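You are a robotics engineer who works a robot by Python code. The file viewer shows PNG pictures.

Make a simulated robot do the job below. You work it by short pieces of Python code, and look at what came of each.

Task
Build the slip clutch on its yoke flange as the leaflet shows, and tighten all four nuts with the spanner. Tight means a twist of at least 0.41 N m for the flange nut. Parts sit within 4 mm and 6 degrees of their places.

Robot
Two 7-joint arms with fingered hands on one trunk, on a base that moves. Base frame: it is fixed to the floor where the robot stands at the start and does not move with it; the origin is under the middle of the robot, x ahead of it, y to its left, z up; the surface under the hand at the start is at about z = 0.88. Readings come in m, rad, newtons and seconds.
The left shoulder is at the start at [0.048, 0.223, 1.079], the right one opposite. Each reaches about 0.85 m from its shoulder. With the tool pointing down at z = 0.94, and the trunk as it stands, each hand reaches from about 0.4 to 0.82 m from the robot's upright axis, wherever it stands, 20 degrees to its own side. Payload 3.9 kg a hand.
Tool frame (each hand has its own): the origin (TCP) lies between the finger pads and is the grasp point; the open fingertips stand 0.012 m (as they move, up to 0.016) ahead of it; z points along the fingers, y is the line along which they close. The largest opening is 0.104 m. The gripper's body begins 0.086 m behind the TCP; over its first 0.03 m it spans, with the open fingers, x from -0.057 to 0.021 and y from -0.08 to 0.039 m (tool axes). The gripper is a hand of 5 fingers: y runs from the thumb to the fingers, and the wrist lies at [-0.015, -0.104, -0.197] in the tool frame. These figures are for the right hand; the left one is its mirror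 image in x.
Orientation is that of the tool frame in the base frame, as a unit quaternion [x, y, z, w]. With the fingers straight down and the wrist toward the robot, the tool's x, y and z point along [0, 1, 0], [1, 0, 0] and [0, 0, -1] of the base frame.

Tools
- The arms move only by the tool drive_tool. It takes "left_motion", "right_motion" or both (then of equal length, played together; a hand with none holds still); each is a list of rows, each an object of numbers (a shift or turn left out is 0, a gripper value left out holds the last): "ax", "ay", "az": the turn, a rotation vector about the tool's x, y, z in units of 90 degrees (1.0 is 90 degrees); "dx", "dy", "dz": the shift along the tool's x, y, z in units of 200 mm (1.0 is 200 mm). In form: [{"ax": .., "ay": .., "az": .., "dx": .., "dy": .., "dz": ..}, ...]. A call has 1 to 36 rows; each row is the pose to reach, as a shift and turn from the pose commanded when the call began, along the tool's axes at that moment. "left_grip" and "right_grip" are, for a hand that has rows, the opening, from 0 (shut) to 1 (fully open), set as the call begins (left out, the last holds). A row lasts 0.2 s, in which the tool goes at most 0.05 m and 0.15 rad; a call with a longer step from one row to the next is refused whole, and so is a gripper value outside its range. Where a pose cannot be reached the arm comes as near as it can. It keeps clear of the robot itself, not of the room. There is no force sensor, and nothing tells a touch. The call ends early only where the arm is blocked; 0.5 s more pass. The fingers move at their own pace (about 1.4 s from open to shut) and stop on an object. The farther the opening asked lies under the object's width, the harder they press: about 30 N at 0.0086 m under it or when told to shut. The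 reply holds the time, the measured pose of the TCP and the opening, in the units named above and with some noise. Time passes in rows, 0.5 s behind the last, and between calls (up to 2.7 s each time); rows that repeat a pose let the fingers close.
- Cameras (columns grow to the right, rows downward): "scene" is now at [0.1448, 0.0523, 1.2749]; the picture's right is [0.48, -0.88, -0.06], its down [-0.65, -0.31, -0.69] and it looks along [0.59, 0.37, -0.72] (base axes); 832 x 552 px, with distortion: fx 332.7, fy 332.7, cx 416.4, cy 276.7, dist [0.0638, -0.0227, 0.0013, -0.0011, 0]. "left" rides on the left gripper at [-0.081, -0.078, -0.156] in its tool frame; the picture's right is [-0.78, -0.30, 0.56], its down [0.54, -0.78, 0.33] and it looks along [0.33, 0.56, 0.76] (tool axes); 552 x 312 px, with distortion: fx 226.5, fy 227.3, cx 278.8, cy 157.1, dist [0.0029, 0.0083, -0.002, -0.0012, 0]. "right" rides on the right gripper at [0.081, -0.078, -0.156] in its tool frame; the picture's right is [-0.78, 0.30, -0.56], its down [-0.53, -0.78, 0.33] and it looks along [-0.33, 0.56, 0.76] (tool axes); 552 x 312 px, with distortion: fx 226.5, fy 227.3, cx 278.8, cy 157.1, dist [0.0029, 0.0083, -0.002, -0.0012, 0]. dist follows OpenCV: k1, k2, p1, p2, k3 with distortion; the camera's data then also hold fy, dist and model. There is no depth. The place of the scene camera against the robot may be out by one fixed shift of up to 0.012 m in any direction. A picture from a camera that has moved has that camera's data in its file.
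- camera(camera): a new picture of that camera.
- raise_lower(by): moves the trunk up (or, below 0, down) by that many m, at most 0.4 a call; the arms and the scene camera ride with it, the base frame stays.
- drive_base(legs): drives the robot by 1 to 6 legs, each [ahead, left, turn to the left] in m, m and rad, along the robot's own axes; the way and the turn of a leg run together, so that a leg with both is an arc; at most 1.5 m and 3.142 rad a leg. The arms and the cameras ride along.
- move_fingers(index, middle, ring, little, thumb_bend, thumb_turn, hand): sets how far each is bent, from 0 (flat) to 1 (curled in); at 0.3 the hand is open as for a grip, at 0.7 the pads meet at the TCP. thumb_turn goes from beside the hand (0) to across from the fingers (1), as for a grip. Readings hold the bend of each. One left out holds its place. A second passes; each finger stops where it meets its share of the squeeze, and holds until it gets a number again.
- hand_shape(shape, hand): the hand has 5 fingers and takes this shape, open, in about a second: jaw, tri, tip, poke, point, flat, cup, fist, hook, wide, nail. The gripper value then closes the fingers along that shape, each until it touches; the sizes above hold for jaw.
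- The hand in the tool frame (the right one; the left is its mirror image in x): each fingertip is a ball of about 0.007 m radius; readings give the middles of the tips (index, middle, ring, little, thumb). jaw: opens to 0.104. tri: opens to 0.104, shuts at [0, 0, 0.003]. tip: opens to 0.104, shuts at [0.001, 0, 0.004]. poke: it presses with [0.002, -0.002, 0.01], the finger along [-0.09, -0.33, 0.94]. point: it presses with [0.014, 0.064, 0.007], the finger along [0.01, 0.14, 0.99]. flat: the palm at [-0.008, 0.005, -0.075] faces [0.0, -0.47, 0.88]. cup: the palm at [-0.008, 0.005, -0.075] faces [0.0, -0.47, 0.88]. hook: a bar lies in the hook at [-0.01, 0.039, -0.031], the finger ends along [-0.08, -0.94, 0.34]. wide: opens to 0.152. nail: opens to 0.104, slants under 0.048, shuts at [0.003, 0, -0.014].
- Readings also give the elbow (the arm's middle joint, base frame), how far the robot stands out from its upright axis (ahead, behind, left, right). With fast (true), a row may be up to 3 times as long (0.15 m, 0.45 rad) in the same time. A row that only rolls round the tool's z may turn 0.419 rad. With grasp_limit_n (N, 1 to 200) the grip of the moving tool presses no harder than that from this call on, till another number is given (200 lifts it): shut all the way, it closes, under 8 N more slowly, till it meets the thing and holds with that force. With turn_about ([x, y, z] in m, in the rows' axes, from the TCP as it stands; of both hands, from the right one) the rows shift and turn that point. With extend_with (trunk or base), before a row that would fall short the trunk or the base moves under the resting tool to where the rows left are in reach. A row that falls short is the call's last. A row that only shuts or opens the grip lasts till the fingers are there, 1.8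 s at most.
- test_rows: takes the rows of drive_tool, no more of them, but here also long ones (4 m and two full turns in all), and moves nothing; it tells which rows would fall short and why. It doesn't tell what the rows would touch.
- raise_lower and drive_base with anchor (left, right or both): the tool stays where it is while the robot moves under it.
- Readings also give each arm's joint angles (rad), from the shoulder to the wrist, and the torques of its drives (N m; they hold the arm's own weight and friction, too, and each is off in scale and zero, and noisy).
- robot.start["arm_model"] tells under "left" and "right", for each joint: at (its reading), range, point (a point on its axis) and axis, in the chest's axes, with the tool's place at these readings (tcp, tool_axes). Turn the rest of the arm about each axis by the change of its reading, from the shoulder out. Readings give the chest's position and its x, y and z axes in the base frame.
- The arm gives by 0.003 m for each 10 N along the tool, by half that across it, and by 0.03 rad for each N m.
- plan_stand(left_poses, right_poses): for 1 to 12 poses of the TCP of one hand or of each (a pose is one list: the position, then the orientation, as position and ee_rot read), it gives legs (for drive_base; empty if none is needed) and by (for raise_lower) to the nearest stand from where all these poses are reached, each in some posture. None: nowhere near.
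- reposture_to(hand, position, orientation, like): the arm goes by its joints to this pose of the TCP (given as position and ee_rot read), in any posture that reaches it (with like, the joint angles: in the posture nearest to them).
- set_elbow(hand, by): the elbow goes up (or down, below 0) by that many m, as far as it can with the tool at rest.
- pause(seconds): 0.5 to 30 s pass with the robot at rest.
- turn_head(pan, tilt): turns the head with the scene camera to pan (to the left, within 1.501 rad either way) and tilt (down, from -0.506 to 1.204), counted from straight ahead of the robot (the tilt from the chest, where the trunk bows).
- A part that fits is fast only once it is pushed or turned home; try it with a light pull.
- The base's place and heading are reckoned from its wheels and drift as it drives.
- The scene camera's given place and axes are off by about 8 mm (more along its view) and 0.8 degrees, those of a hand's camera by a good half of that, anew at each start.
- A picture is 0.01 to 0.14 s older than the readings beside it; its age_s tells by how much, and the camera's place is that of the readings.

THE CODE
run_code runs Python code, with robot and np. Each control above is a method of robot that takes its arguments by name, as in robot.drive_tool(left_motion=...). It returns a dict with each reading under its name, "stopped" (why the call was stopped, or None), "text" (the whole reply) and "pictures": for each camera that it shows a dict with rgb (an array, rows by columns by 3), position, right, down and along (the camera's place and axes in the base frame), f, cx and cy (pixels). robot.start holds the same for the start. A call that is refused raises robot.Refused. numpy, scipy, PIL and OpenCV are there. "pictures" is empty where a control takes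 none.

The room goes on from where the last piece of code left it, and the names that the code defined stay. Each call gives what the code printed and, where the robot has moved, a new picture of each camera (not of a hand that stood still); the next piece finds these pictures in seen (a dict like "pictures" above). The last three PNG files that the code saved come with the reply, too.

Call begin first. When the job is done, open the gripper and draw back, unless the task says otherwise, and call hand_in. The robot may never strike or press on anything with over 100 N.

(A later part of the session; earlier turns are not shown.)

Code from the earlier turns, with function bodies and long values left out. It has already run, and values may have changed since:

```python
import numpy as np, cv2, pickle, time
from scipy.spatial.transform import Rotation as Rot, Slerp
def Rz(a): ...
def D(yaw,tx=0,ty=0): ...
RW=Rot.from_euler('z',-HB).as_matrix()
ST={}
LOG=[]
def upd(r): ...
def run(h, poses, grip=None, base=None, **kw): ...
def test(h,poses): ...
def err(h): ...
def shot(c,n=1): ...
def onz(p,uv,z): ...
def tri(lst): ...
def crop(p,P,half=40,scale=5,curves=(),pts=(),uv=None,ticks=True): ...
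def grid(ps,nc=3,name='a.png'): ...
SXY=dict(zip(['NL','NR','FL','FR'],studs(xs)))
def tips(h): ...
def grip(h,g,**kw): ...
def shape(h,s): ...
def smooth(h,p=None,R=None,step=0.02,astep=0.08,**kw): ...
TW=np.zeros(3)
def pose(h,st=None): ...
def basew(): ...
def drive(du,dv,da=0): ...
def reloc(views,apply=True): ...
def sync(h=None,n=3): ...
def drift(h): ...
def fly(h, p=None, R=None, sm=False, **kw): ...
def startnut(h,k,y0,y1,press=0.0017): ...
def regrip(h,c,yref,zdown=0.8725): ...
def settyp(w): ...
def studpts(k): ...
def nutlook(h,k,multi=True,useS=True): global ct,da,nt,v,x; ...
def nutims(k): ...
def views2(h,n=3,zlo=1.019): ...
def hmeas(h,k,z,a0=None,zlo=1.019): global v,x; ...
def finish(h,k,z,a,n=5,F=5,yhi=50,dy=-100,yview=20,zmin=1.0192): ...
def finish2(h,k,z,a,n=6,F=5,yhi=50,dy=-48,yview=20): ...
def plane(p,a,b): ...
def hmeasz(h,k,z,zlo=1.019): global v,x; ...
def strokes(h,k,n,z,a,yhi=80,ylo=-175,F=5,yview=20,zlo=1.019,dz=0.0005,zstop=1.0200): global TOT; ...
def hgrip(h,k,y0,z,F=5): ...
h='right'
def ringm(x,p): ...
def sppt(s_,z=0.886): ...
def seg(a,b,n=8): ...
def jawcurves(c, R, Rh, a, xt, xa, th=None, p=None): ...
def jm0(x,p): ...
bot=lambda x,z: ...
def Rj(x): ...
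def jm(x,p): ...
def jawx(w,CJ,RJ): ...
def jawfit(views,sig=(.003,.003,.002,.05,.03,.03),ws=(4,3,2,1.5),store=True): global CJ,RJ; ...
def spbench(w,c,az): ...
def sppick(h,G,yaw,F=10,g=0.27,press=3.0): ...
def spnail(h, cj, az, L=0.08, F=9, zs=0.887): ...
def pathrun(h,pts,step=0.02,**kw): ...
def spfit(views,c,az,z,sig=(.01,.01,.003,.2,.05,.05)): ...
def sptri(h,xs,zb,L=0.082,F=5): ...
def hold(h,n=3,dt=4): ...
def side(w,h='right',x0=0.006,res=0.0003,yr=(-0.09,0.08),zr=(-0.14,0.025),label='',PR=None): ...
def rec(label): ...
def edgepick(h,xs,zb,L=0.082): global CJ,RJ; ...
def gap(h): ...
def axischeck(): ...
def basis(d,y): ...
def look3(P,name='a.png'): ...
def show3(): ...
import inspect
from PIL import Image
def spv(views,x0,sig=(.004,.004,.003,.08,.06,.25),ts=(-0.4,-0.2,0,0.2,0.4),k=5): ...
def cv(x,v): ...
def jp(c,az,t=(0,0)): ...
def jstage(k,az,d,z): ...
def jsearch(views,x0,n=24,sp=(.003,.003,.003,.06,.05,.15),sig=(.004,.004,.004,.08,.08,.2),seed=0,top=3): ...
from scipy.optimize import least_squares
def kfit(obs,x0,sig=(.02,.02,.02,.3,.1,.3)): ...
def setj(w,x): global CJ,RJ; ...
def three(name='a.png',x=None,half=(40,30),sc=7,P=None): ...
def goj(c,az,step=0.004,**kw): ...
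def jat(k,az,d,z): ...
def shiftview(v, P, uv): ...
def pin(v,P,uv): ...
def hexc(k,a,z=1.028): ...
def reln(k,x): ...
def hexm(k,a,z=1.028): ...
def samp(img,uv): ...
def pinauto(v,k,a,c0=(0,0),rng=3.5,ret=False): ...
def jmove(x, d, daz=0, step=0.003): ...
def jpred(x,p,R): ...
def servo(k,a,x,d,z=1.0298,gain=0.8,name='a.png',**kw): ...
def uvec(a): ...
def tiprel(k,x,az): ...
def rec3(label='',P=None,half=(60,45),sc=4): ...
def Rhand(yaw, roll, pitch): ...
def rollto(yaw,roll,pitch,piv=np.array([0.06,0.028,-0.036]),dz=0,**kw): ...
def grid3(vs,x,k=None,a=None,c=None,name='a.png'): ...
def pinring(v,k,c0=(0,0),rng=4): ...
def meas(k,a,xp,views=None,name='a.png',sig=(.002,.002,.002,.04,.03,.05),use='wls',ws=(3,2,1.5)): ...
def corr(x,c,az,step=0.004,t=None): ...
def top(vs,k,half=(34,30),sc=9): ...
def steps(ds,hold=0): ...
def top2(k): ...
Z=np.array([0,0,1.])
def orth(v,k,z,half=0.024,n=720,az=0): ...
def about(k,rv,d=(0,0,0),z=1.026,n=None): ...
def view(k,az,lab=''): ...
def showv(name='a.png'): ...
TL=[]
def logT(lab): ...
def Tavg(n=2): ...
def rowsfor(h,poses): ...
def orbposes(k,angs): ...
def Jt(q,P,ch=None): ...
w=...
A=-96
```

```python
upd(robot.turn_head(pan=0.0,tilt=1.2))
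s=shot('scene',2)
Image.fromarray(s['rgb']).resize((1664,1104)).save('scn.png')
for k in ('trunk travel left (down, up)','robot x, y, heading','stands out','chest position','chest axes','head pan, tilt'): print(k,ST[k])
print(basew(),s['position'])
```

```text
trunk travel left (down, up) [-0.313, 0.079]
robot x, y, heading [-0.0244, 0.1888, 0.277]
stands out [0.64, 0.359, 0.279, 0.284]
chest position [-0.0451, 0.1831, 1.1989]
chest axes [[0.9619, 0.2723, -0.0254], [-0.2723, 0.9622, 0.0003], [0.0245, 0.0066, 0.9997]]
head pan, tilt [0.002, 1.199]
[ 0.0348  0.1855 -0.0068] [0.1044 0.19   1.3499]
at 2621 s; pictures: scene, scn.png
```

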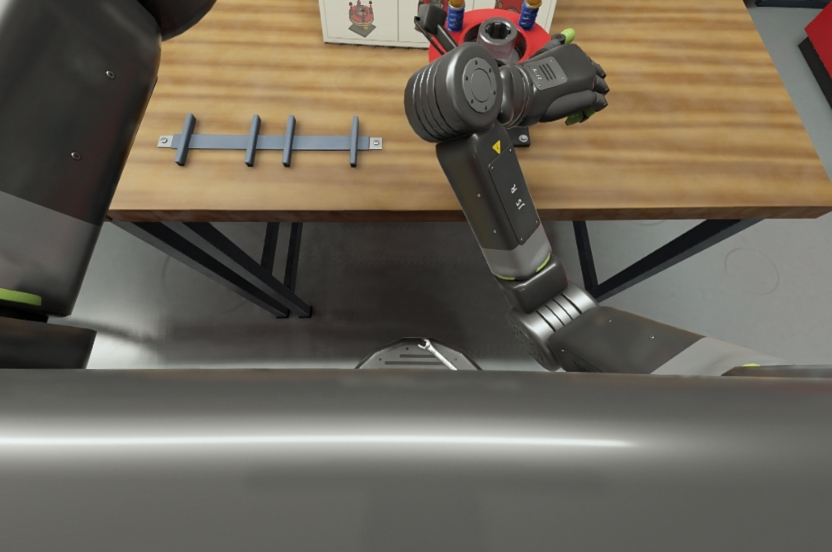

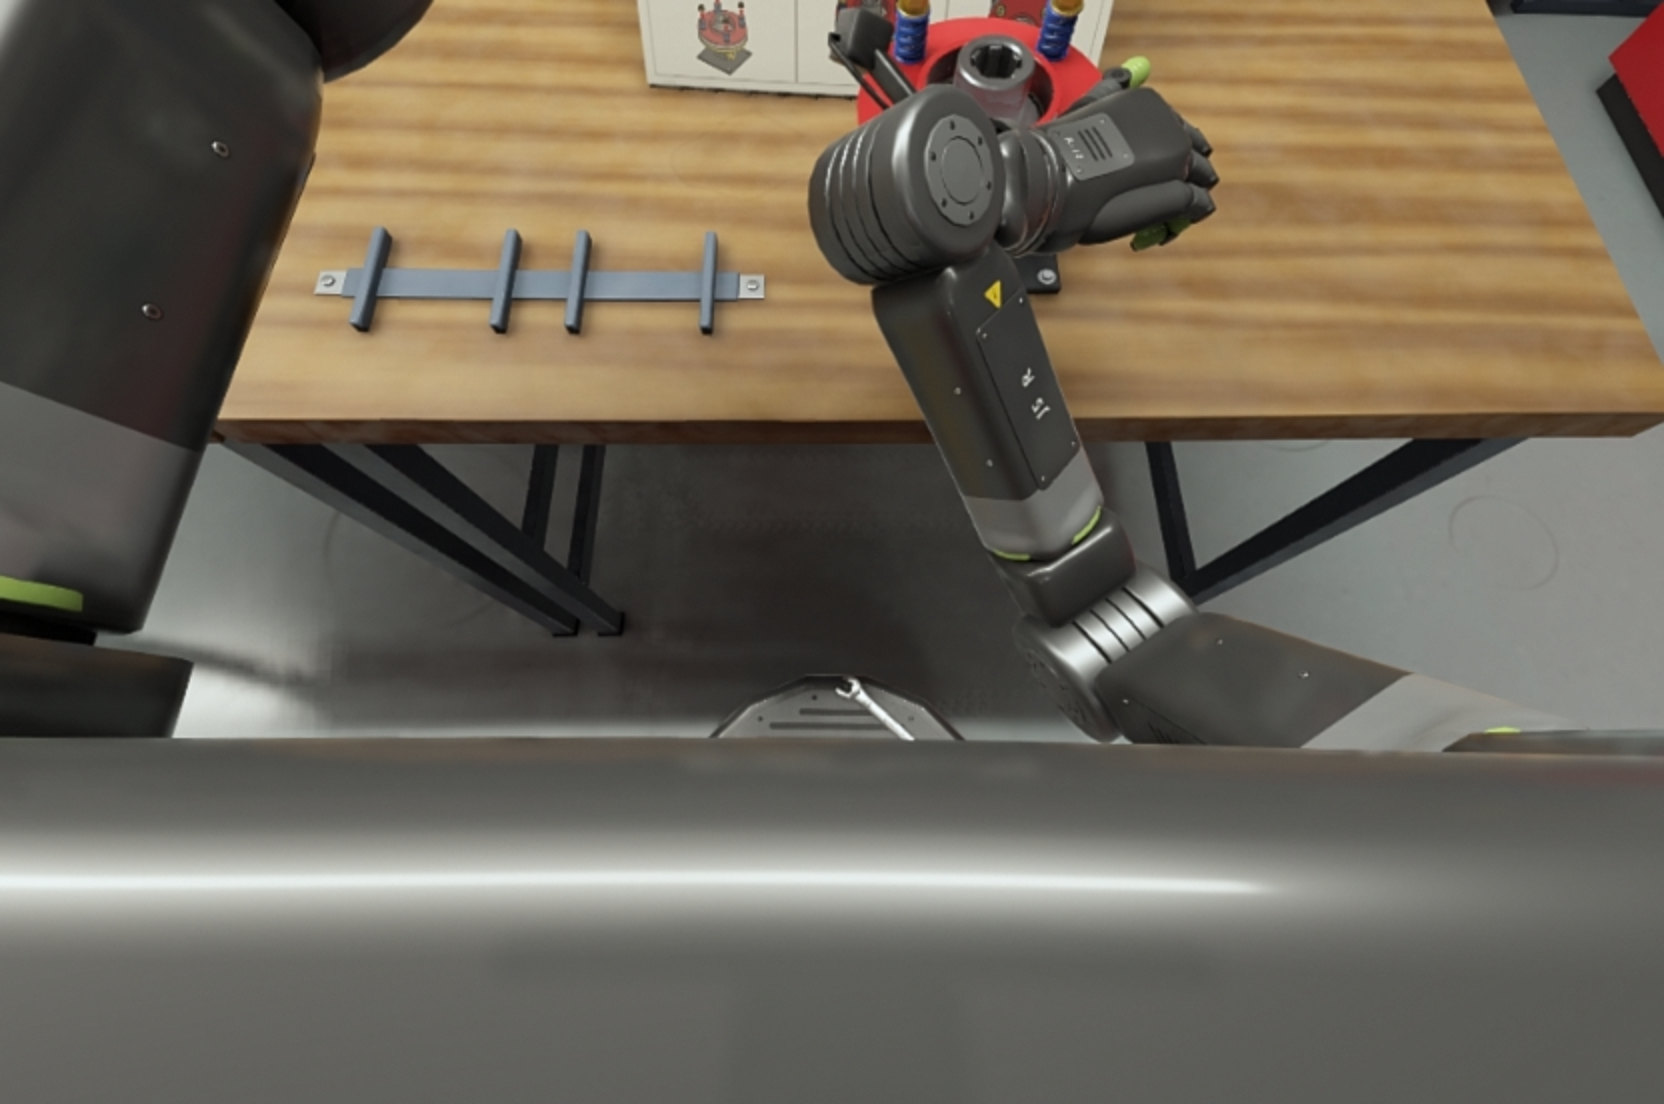

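```python
upd(robot.turn_head(pan=0.0,tilt=0.85))
TL0=[t for t in TL[:16]]
dz=0.02
P0,R0=TL0[0][3]; c=np.r_[SXY['NR'],0]
def opose(a): return c+Rz(a)@(P0-c)+[0,0,dz],Rz(a)@R0
p,R=pose(h); smooth(h,p+[0,0,0.014],R,step=0.01)
run(h,[opose(a) for a in np.arange(-90,6,5.)]); print(np.round(ST['right_joint angles'],2),TL0[0][2].round(2))
TB=[]; prev=5
for lab,T,q,(p,R) in TL0:
    n=max(2,int(abs(lab-prev)/1.5)); run(h,[opose(a) for a in np.linspace(prev,lab,n+1)[1:]]); prev=lab
    Tb=Tavg(); qb=np.array(ST['right_joint angles']); TB.append((lab,Tb,qb,pose(h)))
    Pc=p+R@np.array([-0.005,0.02,-0.045]); J,_,_=Jt(q,Pc); r=Pc[:2]-SXY['NR']; t=np.array([r[1],-r[0],0])/np.linalg.norm(r)
    dT=T-Tb; wt=np.array([1,.8,1,1,2,2,2.]); F=np.linalg.lstsq(J*wt[:,None],dT*wt,rcond=None)[0]
    print(lab,'dq',np.abs(q-qb).max().round(2),'dT',dT.round(2),'F tang %.1f up %.1f'%(F@t,F[2]))
```

```text
[ 0.44  0.75 -0.22  1.94  1.1  -0.95 -0.02] [ 1.08  1.19 -1.28  1.98  0.74 -0.4   0.8 ]
0 dq 1.08 dT [ 0.83 -1.92  2.73 -2.28 -0.43 -0.14 -0.01] F tang -13.5 up -0.8
-4 dq 1.01 dT [ 0.99 -1.31  2.13 -1.39 -0.22 -0.23 -0.05] F tang -8.8 up 0.0
-8 dq 0.96 dT [ 0.27 -1.22  2.8  -1.6  -0.4  -0.4   0.02] F tang -8.8 up -0.0
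-12 dq 0.92 dT [ 0.28 -0.27  2.66 -1.25 -0.3  -0.41 -0.04] F tang -4.7 up 1.0
-17 dq 0.9 dT [ 0.71 -0.04  2.72 -1.18 -0.37 -0.5  -0.03] F tang -4.0 up 1.7
-22 dq 0.9 dT [ 0.57 -0.16  2.75 -0.73 -0.35 -0.39 -0.  ] F tang -2.7 up 2.1
-27 dq 0.87 dT [ 0.72  0.02  2.78 -0.67 -0.34 -0.55 -0.03] F tang -1.9 up 2.5
-32 dq 0.83 dT [ 1.23 -0.17  3.17 -0.29 -0.47 -0.48  0.01] F tang -1.5 up 3.6
-39 dq 0.78 dT [ 0.92  0.21  2.78 -0.32 -0.36 -0.37 -0.01] F tang -1.5 up 2.9
-46 dq 0.78 dT [ 1.51  0.7   3.2  -0.14 -0.53 -0.55  0.03] F tang -1.4 up 4.1
-53 dq 0.76 dT [ 2.06  0.36  3.13  0.21 -0.33 -0.59  0.02] F tang -1.0 up 4.7
-60 dq 0.74 dT [ 2.28  0.38  3.09  0.22 -0.29 -0.62  0.05] F tang -1.4 up 4.9
-69 dq 0.28 dT [ 1.47 -0.27  0.82  0.58 -0.08 -0.07  0.02] F tang -0.0 up 2.5
-78 dq 0.12 dT [ 0.04 -0.79 -0.47  0.74 -0.06 -0.36  0.05] F tang 3.2 up 1.3
-87 dq 0.08 dT [ 0.48 -2.4  -1.39  0.19  0.04 -0.11  0.06] F tang 5.7 up 1.8
-96 dq 0.07 dT [ 0.3  -1.46 -1.24  0.4  -0.04  0.14  0.02] F tang 4.0 up 1.8
at 2664 s; pictures: scene, right
```

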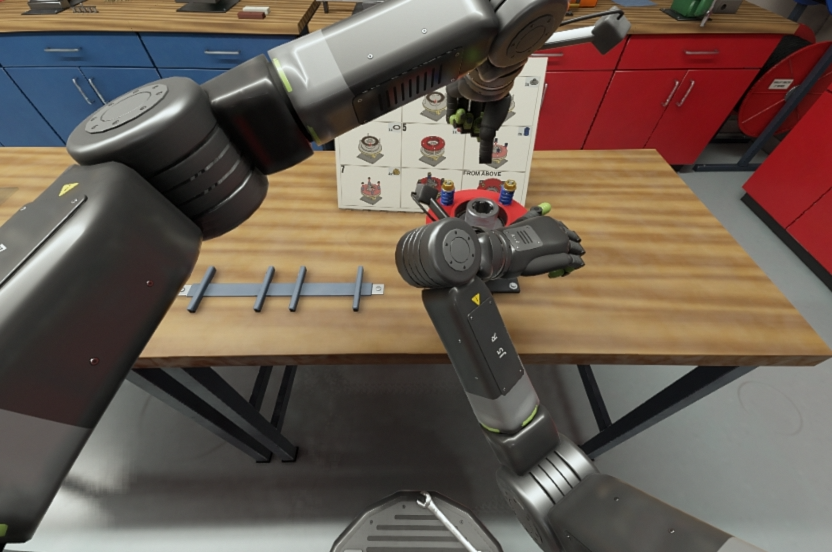

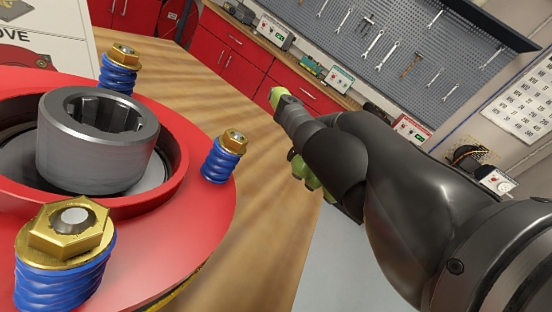

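```python
AM=robot.start['arm_model']
def fkc(hh,q):
    m=AM[hh]; R=np.eye(3); t=np.zeros(3); Rs=[];ax=[];pt=[]
    for a,p,q0,qi in zip(np.array(m['axis']),np.array(m['point']),m['at'],q):
        ax.append(R@a); pt.append(R@p+t); Ri=Rot.from_rotvec(a*(qi-q0)).as_matrix(); t=t+R@(p-Ri@p); R=R@Ri; Rs.append(R)
    return np.array(ax),np.array(pt),Rs,R@np.array(m['tcp'])+t
def greg(hh,q,up):
    ax,pt,Rs,_=fkc(hh,q); Y=np.zeros((7,21))
    for i in range(7):
        for j in range(i,7): Y[i,3*j:3*j+3]=np.cross(up,ax[i])@Rs[j]
    return Y
def gdata(hh):
    seen_=set(); Dq=[]
    for v in LOG:
        st=v['st']; q=np.array(st[hh+'_joint angles']); key=tuple((q/0.03).round().astype(int))
        if key in seen_: continue
        seen_.add(key); Dq.append((q,np.array(st['chest axes'])[:,2],np.array(st[hh+'_joint torques']),st['t']))
    return Dq
def gfit(hh,Dq):
    Y=np.array([greg(hh,q,up) for q,up,T,t in Dq]); T=np.array([d[2] for d in Dq]); sg=np.array([.6,.6,.4,.4,.15,.15,.06])
    def f(p): return np.r_[(((Y@p[:21])*(1+p[21:28])+p[28:35]-T)/sg).ravel(),p[21:28]/0.08,p[:21]/30]
    o=least_squares(f,np.zeros(35),loss='soft_l1'); r=f(o.x)[:T.size].reshape(T.shape)*sg
    print(hh,len(Dq),'scale',o.x[21:28].round(2),'zero',o.x[28:].round(2),'mad',np.median(np.abs(r),0).round(2)); return o.x
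upn=np.array(ST['chest axes'])[:,2]
DR=[d for d in gdata('right') if not 2552<d[3]<2621]+[(q,upn,T,0) for lab,T,q,_ in TB]
GP={'right':gfit('right',DR),'left':gfit('left',gdata('left'))}
def gres(hh,q,T,up=None):
    up=np.array(ST['chest axes'])[:,2] if up is None else up; p=GP[hh]
    return (np.array(T)-p[28:])/(1+p[21:28])-greg(hh,q,up)@p[:21]
for (lab,T,q,(p,R)),(_,Tb,qb,(pb,Rb)) in zip(TL0,TB):
    out=[]
    for T_,q_,p_,R_ in ((T,q,p,R),(Tb,qb,pb,Rb)):
        Pc=p_+R_@np.array([-0.005,0.02,-0.045]); J,_,_=Jt(q_,Pc); r=Pc[:2]-SXY['NR']; t=np.array([r[1],-r[0],0])/np.linalg.norm(r)
        dT=gres('right',q_,T_); wt=np.array([1,1,1.4,1.4,3,3,5.]); F=np.linalg.lstsq(J*wt[:,None],dT*wt,rcond=None)[0]; out.append((dT,F@t,F[2]))
    print(lab,'load: tang %.1f up %.1f | free: tang %.1f up %.1f'%(out[0][1],out[0][2],out[1][1],out[1][2]),out[0][0].round(2),out[1][0].round(2))
```

```text
right 239 scale [-0.    0.03  0.03  0.04 -0.02 -0.09 -0.02] zero [-0.5  -0.45 -1.   -0.53 -0.05  0.13 -0.15] mad [0.33 0.34 0.18 0.16 0.05 0.06 0.03]
left 342 scale [ 0.03  0.02 -0.01  0.02  0.01 -0.09 -0.01] zero [ 0.14 -0.1  -0.01 -0.4   0.11 -0.19  0.07] mad [0.49 0.4  0.23 0.23 0.07 0.09 0.03]
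0 load: tang 1.1 up 0.7 | free: tang -0.3 up -0.3 [ 0.12  0.23  0.24  0.2  -0.09  0.06 -0.02] [-0.11 -0.1  -0.14 -0.07  0.04 -0.02 -0.02]
-4 load: tang 3.6 up 0.7 | free: tang -0.2 up -0.4 [-0.03  0.31 -0.29  0.81  0.15  0.11 -0.07] [-0.39  0.02 -0.02 -0.21  0.05  0.02 -0.02]
-8 load: tang 2.1 up 0.7 | free: tang -0.0 up -0.1 [-0.18 -0.08  0.13  0.69 -0.03 -0.02  0.01] [ 0.15  0.14 -0.16  0.    0.02 -0.02 -0.02]
-12 load: tang 3.2 up 0.7 | free: tang -0.8 up -0.4 [-0.42  0.35 -0.01  0.65  0.09  0.1  -0.04] [-0.04  0.18 -0.05 -0.31  0.01  0.01 -0.01]
-17 load: tang 3.7 up 1.0 | free: tang -0.0 up -0.0 [ 0.04  0.25 -0.14  0.91  0.07  0.05 -0.05] [ 0.15  0.29 -0.08 -0.05  0.03 -0.01 -0.02]
-22 load: tang 3.3 up 0.7 | free: tang -0.5 up -0.2 [-0.24 -0.43 -0.2   1.21  0.15  0.22 -0.02] [ 0.14 -0.01 -0.02 -0.16  0.02 -0.04 -0.02]
-27 load: tang 3.7 up 0.6 | free: tang -0.3 up -0.2 [-0.33 -0.45 -0.32  1.22  0.18  0.1  -0.04] [ 0.06  0.22 -0.02 -0.12  0.02 -0.02 -0.02]
-32 load: tang 3.5 up 1.5 | free: tang -0.5 up -0.1 [ 0.19 -0.98  0.04  1.44  0.05  0.17  0.01] [ 0.22  0.25  0.08 -0.18  0.01 -0.05  0.  ]
-39 load: tang 3.8 up 0.7 | free: tang -0.1 up 0.0 [-0.45 -1.06 -0.42  1.44  0.17  0.32 -0.02] [ 0.16  0.24  0.15 -0.02  0.01 -0.03 -0.01]
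-46 load: tang 3.9 up 1.5 | free: tang -0.6 up -0.1 [-0.09 -1.16 -0.17  1.39 -0.03  0.17  0.01] [ 0.17  0.01  0.13 -0.13  0.02 -0.   -0.02]
-53 load: tang 5.1 up 1.6 | free: tang -0.4 up -0.2 [ 0.02 -1.56 -0.34  1.63  0.12  0.13 -0.02] [-0.02  0.17  0.08 -0.1   0.02 -0.   -0.03]
-60 load: tang 5.4 up 2.0 | free: tang -0.4 up -0.1 [ 0.05 -1.71 -0.37  1.6   0.02  0.07  0.02] [-0.02  0.21  0.14 -0.05 -0.03 -0.03 -0.04]
-69 load: tang 4.1 up 1.8 | free: tang -0.2 up -0.1 [ 0.47 -1.77 -0.82  0.83  0.04  0.18  0.01] [-0.18  0.12  0.13  0.04 -0.02 -0.01 -0.  ]
-78 load: tang 4.8 up 1.1 | free: tang -0.0 up -0.0 [-0.11 -1.63 -1.03  0.58 -0.04 -0.31  0.04] [-0.02 -0.18  0.1  -0.04 -0.03 -0.03 -0.01]
-87 load: tang 5.4 up 1.6 | free: tang -0.4 up 0.0 [ 0.55 -2.32 -1.4   0.18  0.06 -0.07  0.03] [-0.08  0.28  0.16  0.22 -0.02 -0.03 -0.03]
-96 load: tang 3.3 up 1.7 | free: tang -0.6 up -0.2 [ 0.49 -1.36 -1.06  0.12 -0.01  0.2   0.01] [ 0.02  0.15  0.23 -0.05 -0.02 -0.02 -0.01]
at 2664 s; pictures: none, as the robot has not moved
```

```python
smooth('left',[0.56,0.36,1.16],D(0,0,0),step=0.04)
p,R=pose(h); smooth(h,p+[0,0,0.06],R,step=0.02)
shape(h,'nail'); grip(h,0.4,grasp_limit_n=10)
smooth(h,[0.46,-0.05,1.08],D(10,0,0),step=0.04,astep=0.1); print(err(h))
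print(D(0,20,0).round(2))
print(test(h,[(np.array([0.36,0.0,1.02]),D(30,10,0))]))
```

```text
STOP None ["right hand out of reach, approached as far as the arm can: row 1 (row 1: the arm would meet the robot's body; short by 0.006 m and 0.0 rad)"]
STOP None ["right hand out of reach, approached as far as the arm can: row 15 (row 15: the arm would meet the robot's body; short by 0.009 m and 0.122 rad)"]
(array([0., 0., 0.]), array([0., 0., 0.]))
[[ 0.    0.94 -0.34]
 [ 1.    0.    0.  ]
 [ 0.   -0.34 -0.94]]
right hand would fall short: row 1 (row 1: the arm would meet the robot's body; short by 0.114 m and 0.925 rad; another posture of the arm reaches the last pose; with extend_with the robot looks for a place from which the rows are in reach)
right fingertips at the last pose, as now bent (base frame): [[0.36, 0.124, 1.028], [0.349, 0.099, 1.066], [0.36, 0.086, 1.074], [0.368, 0.079, 1.081], [0.321, 0.084, 1.039]]
at 2674 s; pictures: scene, right, left
```

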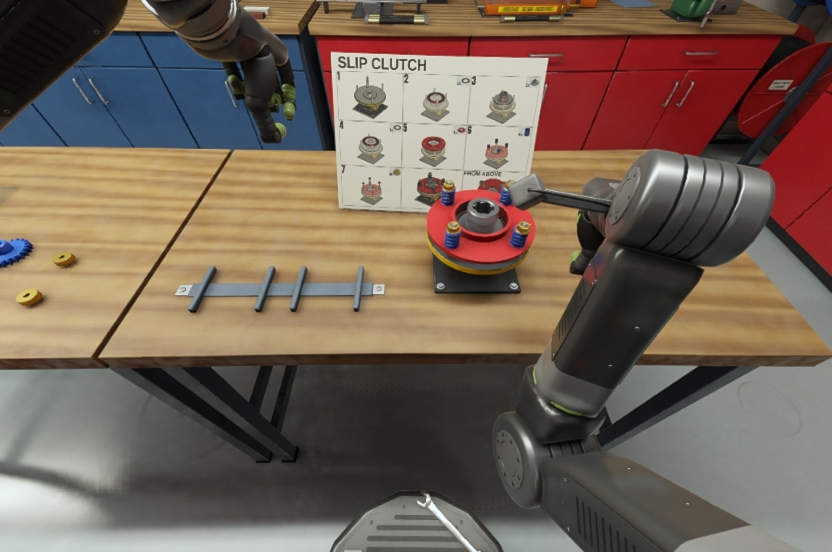

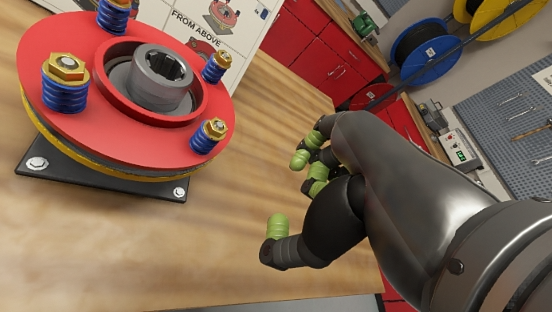

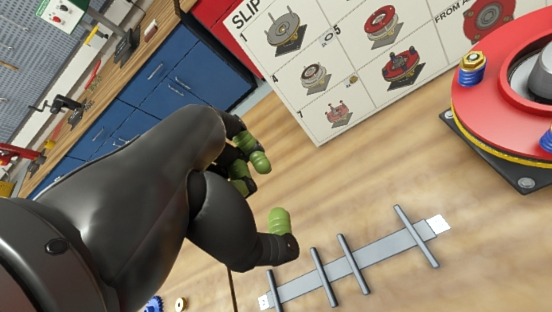

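```python
r=upd(robot.set_elbow(hand='right',by=0.15)); sync(); print(ST['right_elbow'],np.round(ST['right_joint angles'],2))
smooth(h,[0.50,-0.12,1.10],D(15,0,0),step=0.04,astep=0.1); print(err(h))
smooth('left',[0.40,0.42,1.08],D(-40,15,0),step=0.04,astep=0.1); print(err('left'))
l1=shot('left',2); s=shot('scene',2); print(l1['position'])
Image.fromarray(l1['rgb']).resize((1380,780),Image.BICUBIC).save('lft.png')
```

```text
[0.21, 0.1049, 0.9363] [ 0.58 -0.24 -0.06  2.34 -0.56 -2.01 -0.07]
STOP None ["right hand out of reach, approached as far as the arm can: row 2 (row 2: the arm would meet the robot's body; short by 0.009 m and 0.052 rad)"]
(array([0., 0., 0.]), array([0., 0., 0.]))
(array([-1.2383, -0.1173,  2.2   ]), array([ 0.1283, -0.0346,  0.3334]))
[0.3204 0.3839 1.2499]
at 2678 s; pictures: scene, left, lft.png
```

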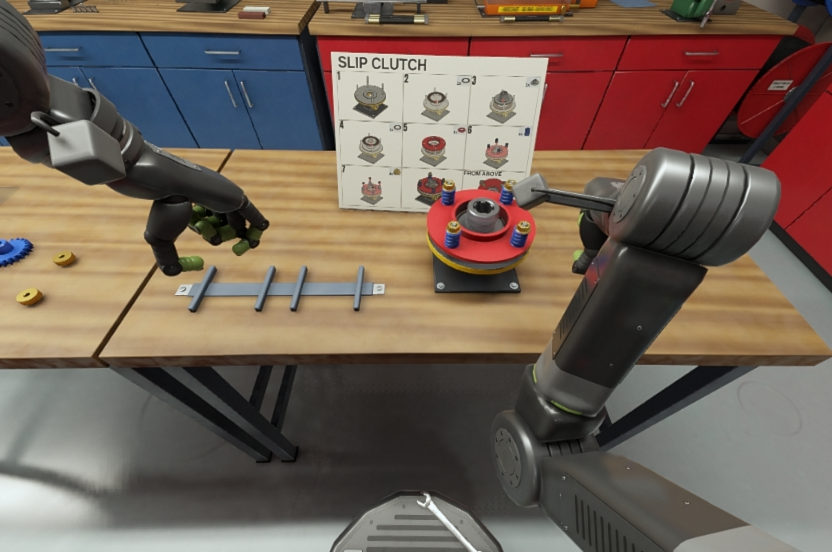

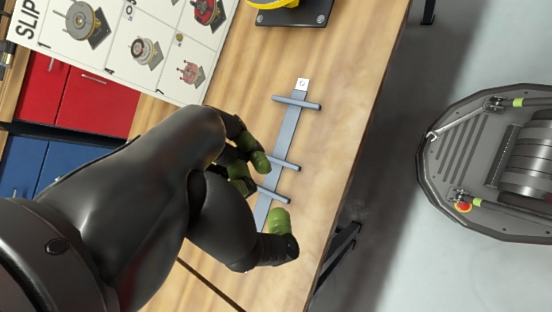

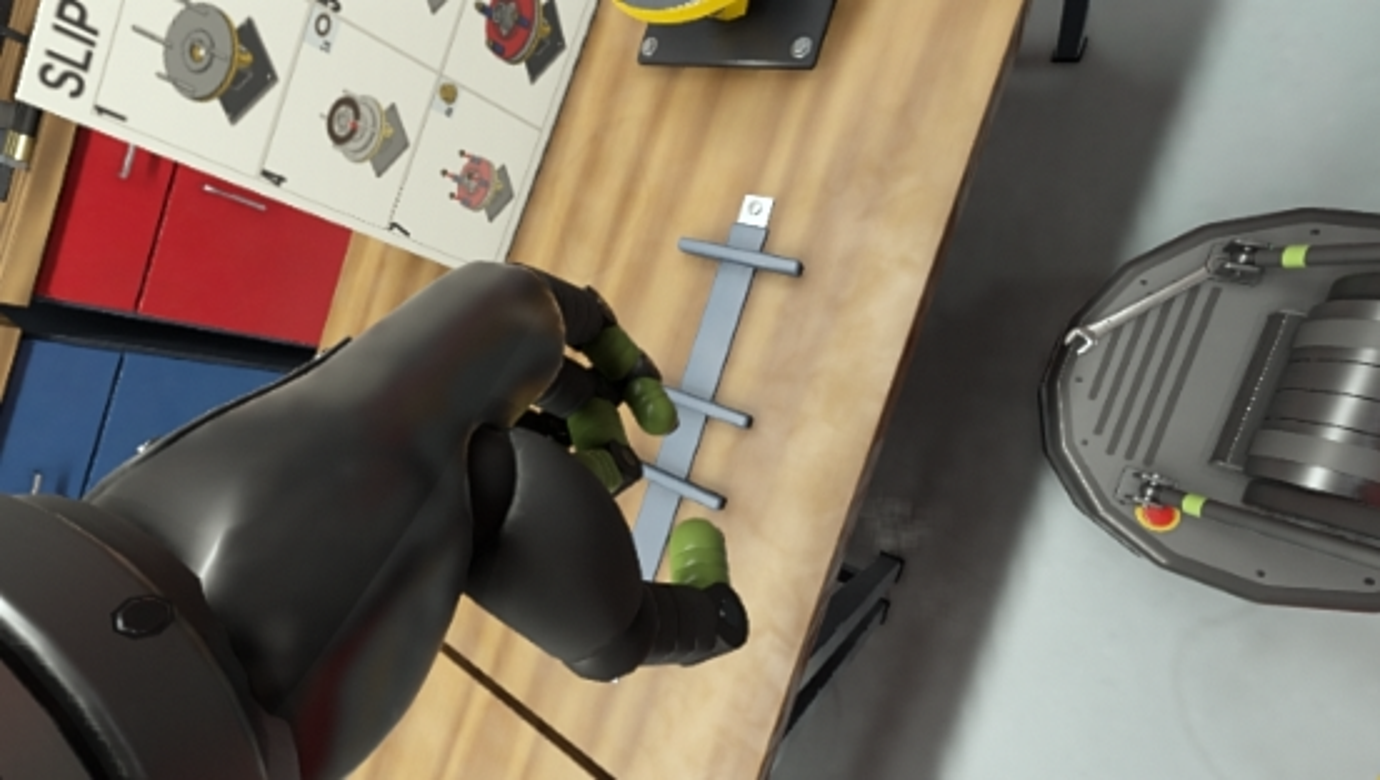

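```python
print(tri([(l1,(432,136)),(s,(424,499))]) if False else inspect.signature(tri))
l_deck,s_deck=l1,s
smooth('left',[0.30,0.72,1.15],D(70,-15,0),step=0.045,astep=0.13); smooth('left',[0.10,0.80,1.15],D(125,-20,0),step=0.045,astep=0.13); print(err('left'))
l1=shot('left',1)
upd(robot.turn_head(pan=-1.5,tilt=0.7)); s2=shot('scene',1)
upd(robot.turn_head(pan=1.5,tilt=0.7)); s3=shot('scene',1)
upd(robot.turn_head(pan=0,tilt=0.85))
grid([s3['rgb'],s2['rgb']],2)
```

```text
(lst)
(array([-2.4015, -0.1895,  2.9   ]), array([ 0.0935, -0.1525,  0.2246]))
at 2693 s; pictures: scene, left, a.png
```

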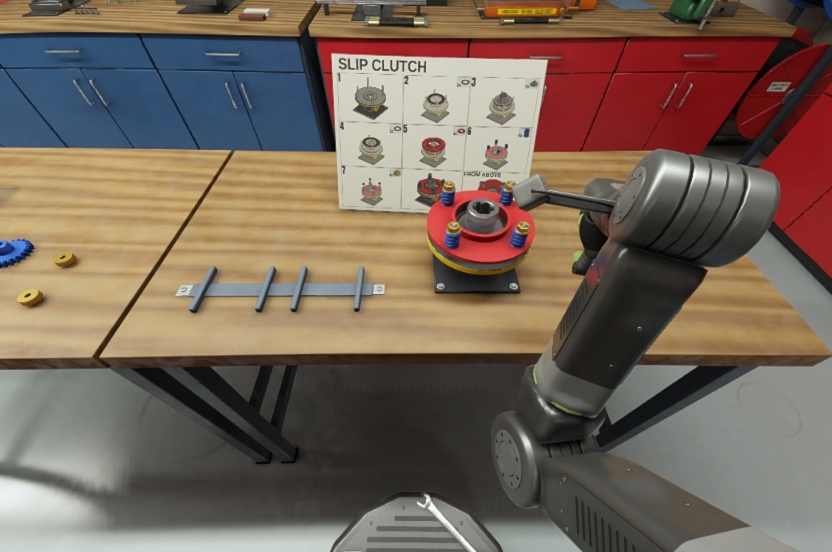

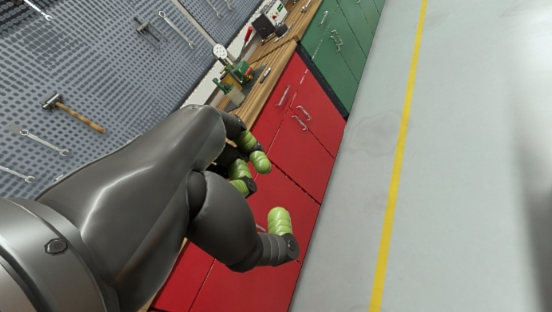

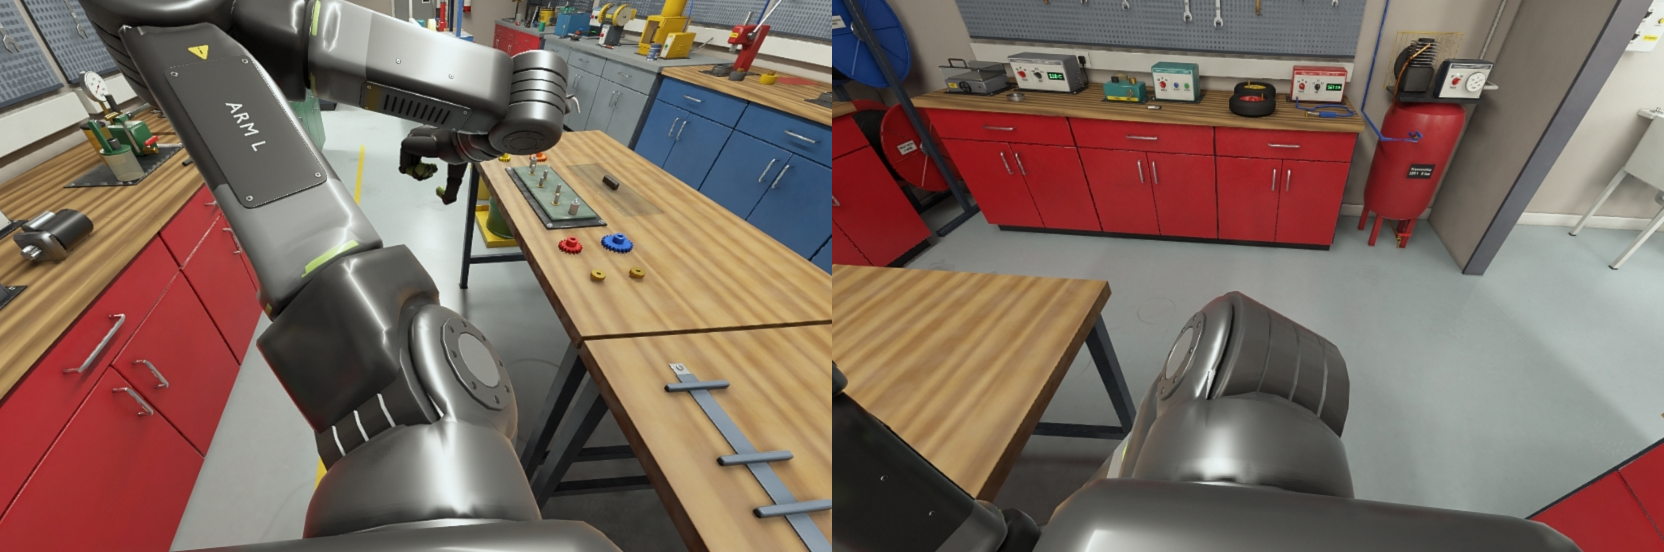

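```python
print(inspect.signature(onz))
def oz(v,uv,z): return np.round(onz(v,uv,z),3)
for uv in ((205,455),(178,545),(255,300)): print('cab floor L',oz(s3,uv,0.08))
for uv in ((0,405),(160,232)): print('cab top L',oz(s3,uv,0.9))
for uv in ((1525-832,518),(1663-832,440)): print('cab R',oz(s2,uv,0.08),oz(s2,uv,0.9))
for uv in ((990-832,228),(1333-832,248),(1470-832,273),(1395-832,247),(940-832,255),(890-832,265)): print('right side',oz(s2,uv,0))
print('bench corner',oz(s2,(1108-832,281),0.88))
for uv in ((347,120),(290,310)): print('cab floor lcam',oz(l1,uv,0.08))
print(tri([(l_deck,(432,136)),(s_deck,(424,499))]))
grid([crop(l_deck,None,(55,45),9,uv=(465,125)),crop(s_deck,None,(55,45),9,uv=(440,507))],2)
```

```text
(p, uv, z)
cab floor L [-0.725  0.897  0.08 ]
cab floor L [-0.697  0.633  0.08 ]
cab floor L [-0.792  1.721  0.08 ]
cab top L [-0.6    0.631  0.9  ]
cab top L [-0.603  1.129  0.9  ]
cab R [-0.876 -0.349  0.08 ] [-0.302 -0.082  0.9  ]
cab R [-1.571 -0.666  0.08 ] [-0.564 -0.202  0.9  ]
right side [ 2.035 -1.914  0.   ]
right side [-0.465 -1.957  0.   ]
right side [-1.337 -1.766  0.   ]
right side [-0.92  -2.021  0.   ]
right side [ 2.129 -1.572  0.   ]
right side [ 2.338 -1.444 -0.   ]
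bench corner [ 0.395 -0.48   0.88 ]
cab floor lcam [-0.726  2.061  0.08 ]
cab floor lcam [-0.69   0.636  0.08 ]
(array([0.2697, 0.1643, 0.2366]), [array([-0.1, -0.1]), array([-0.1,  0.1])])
at 2693 s; pictures: a.png
```

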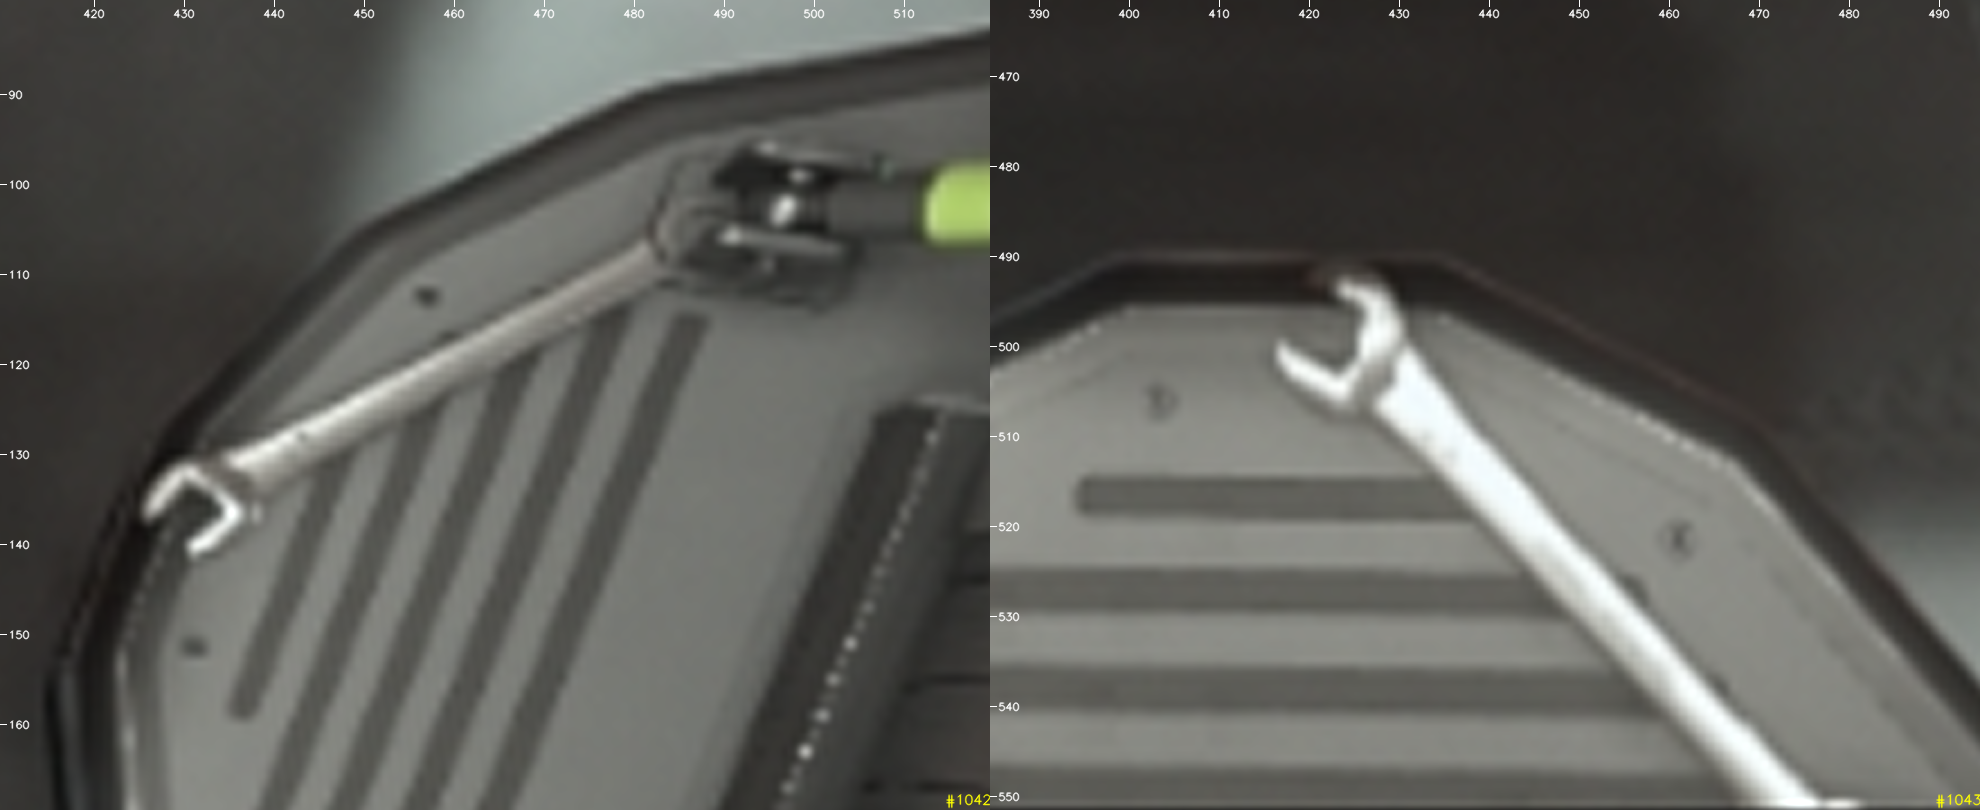

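```python
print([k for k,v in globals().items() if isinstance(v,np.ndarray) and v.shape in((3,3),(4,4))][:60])
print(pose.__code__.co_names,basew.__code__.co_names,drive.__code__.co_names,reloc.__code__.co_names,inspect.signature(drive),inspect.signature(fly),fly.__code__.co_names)
pb=np.array(ST['left_position']); Rb=Rot.from_quat(ST['left_ee_rot']).as_matrix(); pw,Rw=pose('left'); print(pb,pw,(Rb@Rw.T).round(3))
print(oz(l_deck,(430.5,136),0.2366),oz(l_deck,(488,103.5),0.2366),oz(s_deck,(423,499),0.2366),oz(s_deck,(478,556),0.2366))
```

```text
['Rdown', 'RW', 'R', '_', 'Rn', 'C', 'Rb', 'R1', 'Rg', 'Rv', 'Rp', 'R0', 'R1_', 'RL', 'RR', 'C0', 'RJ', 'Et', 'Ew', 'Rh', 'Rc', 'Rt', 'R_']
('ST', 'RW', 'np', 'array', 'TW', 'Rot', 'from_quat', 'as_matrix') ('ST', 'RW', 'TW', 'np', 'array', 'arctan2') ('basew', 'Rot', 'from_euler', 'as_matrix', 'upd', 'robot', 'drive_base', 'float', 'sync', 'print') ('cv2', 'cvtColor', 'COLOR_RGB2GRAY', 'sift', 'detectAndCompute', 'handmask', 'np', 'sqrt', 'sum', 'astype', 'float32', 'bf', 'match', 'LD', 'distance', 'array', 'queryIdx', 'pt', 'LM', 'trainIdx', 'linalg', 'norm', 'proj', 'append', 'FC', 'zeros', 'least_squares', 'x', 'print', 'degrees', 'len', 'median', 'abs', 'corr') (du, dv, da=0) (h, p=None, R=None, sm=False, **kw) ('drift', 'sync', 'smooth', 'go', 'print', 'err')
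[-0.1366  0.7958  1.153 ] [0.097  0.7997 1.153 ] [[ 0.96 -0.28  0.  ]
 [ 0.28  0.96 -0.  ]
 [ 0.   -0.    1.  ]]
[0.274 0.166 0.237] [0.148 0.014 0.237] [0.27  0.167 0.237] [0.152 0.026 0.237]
at 2693 s; pictures: none, as the robot has not moved
```

```python
import types,dis
def allnames(co):
    s=set(i.argval for i in dis.get_instructions(co) if i.opname=='LOAD_GLOBAL')
    for k in co.co_consts:
        if isinstance(k,types.CodeType): s|=allnames(k)
    return s
mine={'corr','top','view','steps','about','meas','pin','three','cv','hexc','hexm','jp','jat','samp','orth','servo','uvec','Z','A','c','P','R0','P0','TL','TB','GP','AM','DR','oz','spv','kfit','setj','goj','reln','jmove','jpred','rollto','Rhand','grid3','top2','showv','Tavg','logT','Jt','fkc','greg','gres','gfit','gdata','opose','studs','obs','piv','hd','TM','PIN','pts','prev','am','dz','upn','out','wt'}
for k,f in list(globals().items()):
    if isinstance(f,types.FunctionType):
        fn=f.__code__.co_filename
        if fn.startswith('code') and fn[4:].isdigit() and int(fn[4:])<195:
            u=allnames(f.__code__)&mine
            if u: print(k,fn,u)
dis.dis(reloc) if False else None
ins=list(dis.get_instructions(reloc)); 
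for j,i in enumerate(ins):
    if i.argval=='corr': print([(a.opname,a.argval) for a in ins[j-2:j+14]])
for k in reloc.__code__.co_consts:
    if isinstance(k,types.CodeType): print(k.co_name,[(a.opname,a.argval) for a in dis.get_instructions(k)])
print([(a.opname,a.argval) for a in ins[-60:]])
```

```text
sols code7 {'AM'}
mod code15 {'studs'}
reloc code45 {'corr'}
[('TO_BOOL', None), ('POP_JUMP_IF_FALSE', 1258), ('LOAD_GLOBAL', 'corr'), ('LOAD_FAST', 'x'), ('LOAD_CONST', 0), ('BINARY_SUBSCR', None), ('LOAD_FAST', 'x'), ('LOAD_CONST', 1), ('BINARY_SUBSCR', None), ('LOAD_FAST', 'x'), ('LOAD_CONST', 2), ('BINARY_SUBSCR', None), ('LOAD_GLOBAL', 'FC'), ('CALL', 4), ('POP_TOP', None), ('LOAD_FAST', 'x')]
res [('COPY_FREE_VARS', 2), ('RESUME', 0), ('LOAD_GLOBAL', 'Rot'), ('LOAD_ATTR', 'from_euler'), ('LOAD_CONST', 'z'), ('LOAD_FAST', 'x'), ('LOAD_CONST', 2), ('BINARY_SUBSCR', None), ('CALL', 2), ('LOAD_ATTR', 'as_matrix'), ('CALL', 0), ('STORE_FAST', 'Rc'), ('LOAD_GLOBAL', 'np'), ('LOAD_ATTR', 'concatenate'), ('LOAD_DEREF', 'ob'), ('GET_ITER', None), ('LOAD_FAST_AND_CLEAR', 'p'), ('LOAD_FAST_AND_CLEAR', 'X'), ('LOAD_FAST_AND_CLEAR', 'uv'), ('SWAP', 4), ('BUILD_LIST', 0), ('SWAP', 2), ('GET_ITER', None), ('FOR_ITER', 244), ('UNPACK_SEQUENCE', 3), ('STORE_FAST_STORE_FAST', ('p', 'X')), ('STORE_FAST', 'uv'), ('LOAD_GLOBAL', 'proj'), ('LOAD_FAST_LOAD_FAST', ('p', 'X')), ('LOAD_DEREF', 'ab'), ('BINARY_OP', 10), ('LOAD_FAST', 'x'), ('LOAD_CONST', 0), ('BINARY_SUBSCR', None), ('LOAD_FAST', 'x'), ('LOAD_CONST', 1), ('BINARY_SUBSCR', None), ('LOAD_CONST', 0), ('BUILD_LIST', 3), ('BINARY_OP', 10), ('LOAD_FAST', 'Rc'), ('BINARY_OP', 4), ('LOAD_DEREF', 'ab'), ('BINARY_OP', 0), ('CALL', 2), ('LOAD_FAST', 'uv'), ('BINARY_OP', 10), ('LOAD_ATTR', 'ravel'), ('CALL', 0), ('LIST_APPEND', 2), ('JUMP_BACKWARD',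 130), ('END_FOR', None), ('POP_TOP', None), ('SWAP', 4), ('STORE_FAST', 'uv'), ('STORE_FAST', 'X'), ('STORE_FAST', 'p'), ('CALL', 1), ('RETURN_VALUE', None), ('SWAP', 2), ('POP_TOP', None), ('SWAP', 4), ('STORE_FAST', 'uv'), ('STORE_FAST', 'X'), ('STORE_FAST', 'p'), ('RERAISE', 0)]
[('LOAD_FAST', 'o'), ('LOAD_CONST', 1), ('BINARY_SUBSCR', None), ('CALL', 1), ('LIST_APPEND', 2), ('JUMP_BACKWARD', 1044), ('END_FOR', None), ('POP_TOP', None), ('SWAP', 2), ('STORE_FAST', 'o'), ('LOAD_GLOBAL', 'np'), ('LOAD_ATTR', 'median'), ('LOAD_GLOBAL', 'np'), ('LOAD_ATTR', 'abs'), ('LOAD_FAST', 'res'), ('PUSH_NULL', None), ('LOAD_FAST', 'x'), ('CALL', 1), ('CALL', 1), ('CALL', 1), ('CALL', 6), ('POP_TOP', None), ('LOAD_FAST', 'apply'), ('TO_BOOL', None), ('POP_JUMP_IF_FALSE', 1258), ('LOAD_GLOBAL', 'corr'), ('LOAD_FAST', 'x'), ('LOAD_CONST', 0), ('BINARY_SUBSCR', None), ('LOAD_FAST', 'x'), ('LOAD_CONST', 1), ('BINARY_SUBSCR', None), ('LOAD_FAST', 'x'), ('LOAD_CONST', 2), ('BINARY_SUBSCR', None), ('LOAD_GLOBAL', 'FC'), ('CALL', 4), ('POP_TOP', None), ('LOAD_FAST', 'x'), ('RETURN_VALUE', None), ('SWAP', 2), ('POP_TOP', None), ('SWAP', 2), ('STORE_FAST', 'm'), ('RERAISE', 0), ('SWAP', 2), ('POP_TOP', None), ('SWAP', 2), ('STORE_FAST', 'm'), ('RERAISE', 0), ('SWAP', 2), ('POP_TOP', None), ('SWAP', 2), ('STORE_FAST', 'm'), ('RERAISE', 0), ('SWAP', 2), ('POP_TOP', None), ('SWAP', 2), ('STORE_FAST', 'o'), ('RERAISE', 0)]
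at 2693 s; pictures: none, as the robot has not moved
```

```python
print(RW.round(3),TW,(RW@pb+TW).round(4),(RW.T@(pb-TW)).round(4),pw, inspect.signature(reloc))
jcorr=corr
conv='fwd' if np.linalg.norm(RW@pb+TW-pw)<1e-6 else 'inv'; print(conv)
def corr(dx,dy,da,ab):
    global RW,TW
    ab=np.array([ab[0],ab[1],0.]); Rc=Rot.from_euler('z',da).as_matrix(); t=ab-Rc@ab+[dx,dy,0]
    if conv=='fwd': RW,TW=Rc@RW,Rc@TW+t
    else:
        RWn=RW@Rc.T; TW=TW-RWn@t; RW=RWn
def toB(p,R):
    if conv=='fwd': pb,Rb=RW.T@(np.array(p)-TW),RW.T@R
    else: pb,Rb=RW@np.array(p)+TW,RW@R
    return [float(a) for a in np.r_[pb,Rot.from_matrix(Rb).as_quat()]]
x=reloc([shot('scene',2)],apply=False); print(x)
b=basew(); HB=np.array([0.272,0.1665])-b[:2]; RB=np.array([0.150,0.020])-b[:2]; print(HB,RB,np.linalg.norm(HB-RB),np.degrees(np.arctan2(*(HB-RB)[::-1])))
cm=b[:2]+HB+(RB-HB)/np.linalg.norm(RB-HB)*0.082
for hh in ('right','left'):
  for yaw in (140,-40):
    for z in (0.235,0.28,0.35,0.45):
        r=robot.plan_stand(**{hh+'_poses':[toB([cm[0],cm[1],z],D(yaw,0,0))]}); print(hh,yaw,z,r['text'][:200].replace('\n',' '))
```

```text
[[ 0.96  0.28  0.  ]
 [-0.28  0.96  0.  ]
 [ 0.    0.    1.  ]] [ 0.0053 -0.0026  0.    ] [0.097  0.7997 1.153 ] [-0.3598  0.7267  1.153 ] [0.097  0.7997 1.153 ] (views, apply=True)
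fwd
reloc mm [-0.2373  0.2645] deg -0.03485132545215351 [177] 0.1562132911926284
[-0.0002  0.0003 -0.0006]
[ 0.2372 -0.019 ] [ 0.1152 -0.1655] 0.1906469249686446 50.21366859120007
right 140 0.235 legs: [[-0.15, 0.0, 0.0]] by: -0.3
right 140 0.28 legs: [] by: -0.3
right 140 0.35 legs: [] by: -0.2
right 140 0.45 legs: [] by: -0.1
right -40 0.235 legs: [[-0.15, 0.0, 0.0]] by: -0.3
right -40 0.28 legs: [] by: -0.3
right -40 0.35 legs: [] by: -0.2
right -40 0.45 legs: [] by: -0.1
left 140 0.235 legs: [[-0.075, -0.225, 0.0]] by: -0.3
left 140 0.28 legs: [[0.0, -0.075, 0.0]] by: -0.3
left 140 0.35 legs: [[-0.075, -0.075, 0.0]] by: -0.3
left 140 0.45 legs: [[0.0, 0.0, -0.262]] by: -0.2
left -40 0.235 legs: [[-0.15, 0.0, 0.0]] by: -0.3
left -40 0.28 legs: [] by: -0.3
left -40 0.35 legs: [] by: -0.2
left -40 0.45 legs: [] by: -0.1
at 2693 s; pictures: scene
```

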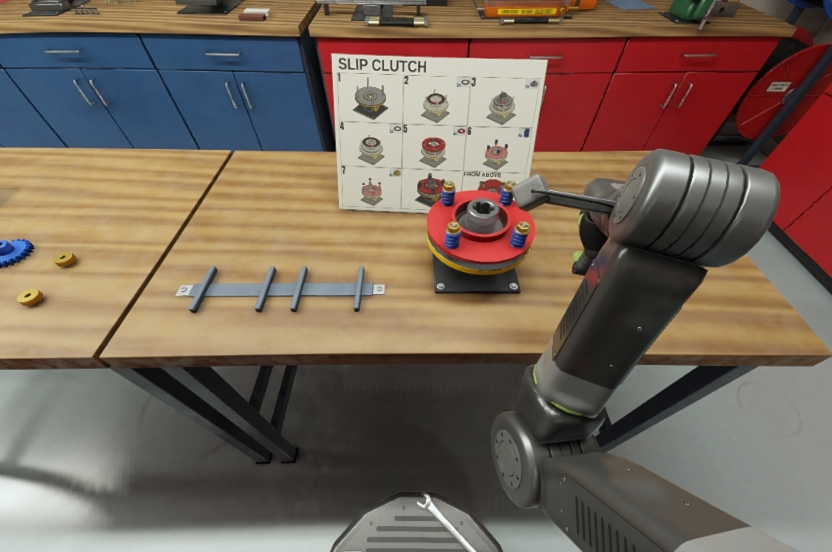

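```python
def ps(hh,p,R):
    r=robot.plan_stand(**{hh+'_poses':[toB(p,R)]}); return r['text'][:200].replace('\n',' ')
for z in (0.24,0.245,0.25,0.255,0.26,0.265,0.27): print(z,ps('right',[cm[0],cm[1],z],D(-40,0,0)),'|',ps('right',[cm[0],cm[1],z],D(140,0,0)))
for d in (0.3,0.35,0.4,0.5):
    for z in (0.005,0.1,0.2): print(d,z,ps('right',[b[0]+d,b[1]-0.15,z],D(0,0,0)))
```

```text
0.24 legs: [[-0.15, 0.0, 0.0]] by: -0.3 | legs: [[-0.15, 0.0, 0.0]] by: -0.3
0.245 legs: [[-0.075, 0.075, 0.0]] by: -0.3 | legs: [[-0.075, 0.075, 0.0]] by: -0.3
0.25 legs: [] by: -0.3 | legs: [] by: -0.3
0.255 legs: [] by: -0.3 | legs: [] by: -0.3
0.26 legs: [] by: -0.3 | legs: [] by: -0.3
0.265 legs: [] by: -0.3 | legs: [] by: -0.3
0.27 legs: [] by: -0.3 | legs: [] by: -0.3
0.3 0.005 legs: None by: None
0.3 0.1 legs: [[0.0, 0.075, 0.0]] by: -0.3
0.3 0.2 legs: [] by: -0.3
0.35 0.005 legs: None by: None
0.35 0.1 legs: [[0.075, 0.075, 0.0]] by: -0.3
0.35 0.2 legs: [] by: -0.3
0.4 0.005 legs: None by: None
0.4 0.1 legs: [[0.075, 0.075, 0.0]] by: -0.3
0.4 0.2 legs: [] by: -0.3
0.5 0.005 legs: None by: None
0.5 0.1 legs: [[0.075, 0.0, 0.0], [0.0, 0.0, 0.262]] by: -0.3
0.5 0.2 legs: [[0.075, 0.0, 0.0]] by: -0.3
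at 2693 s; pictures: scene
```

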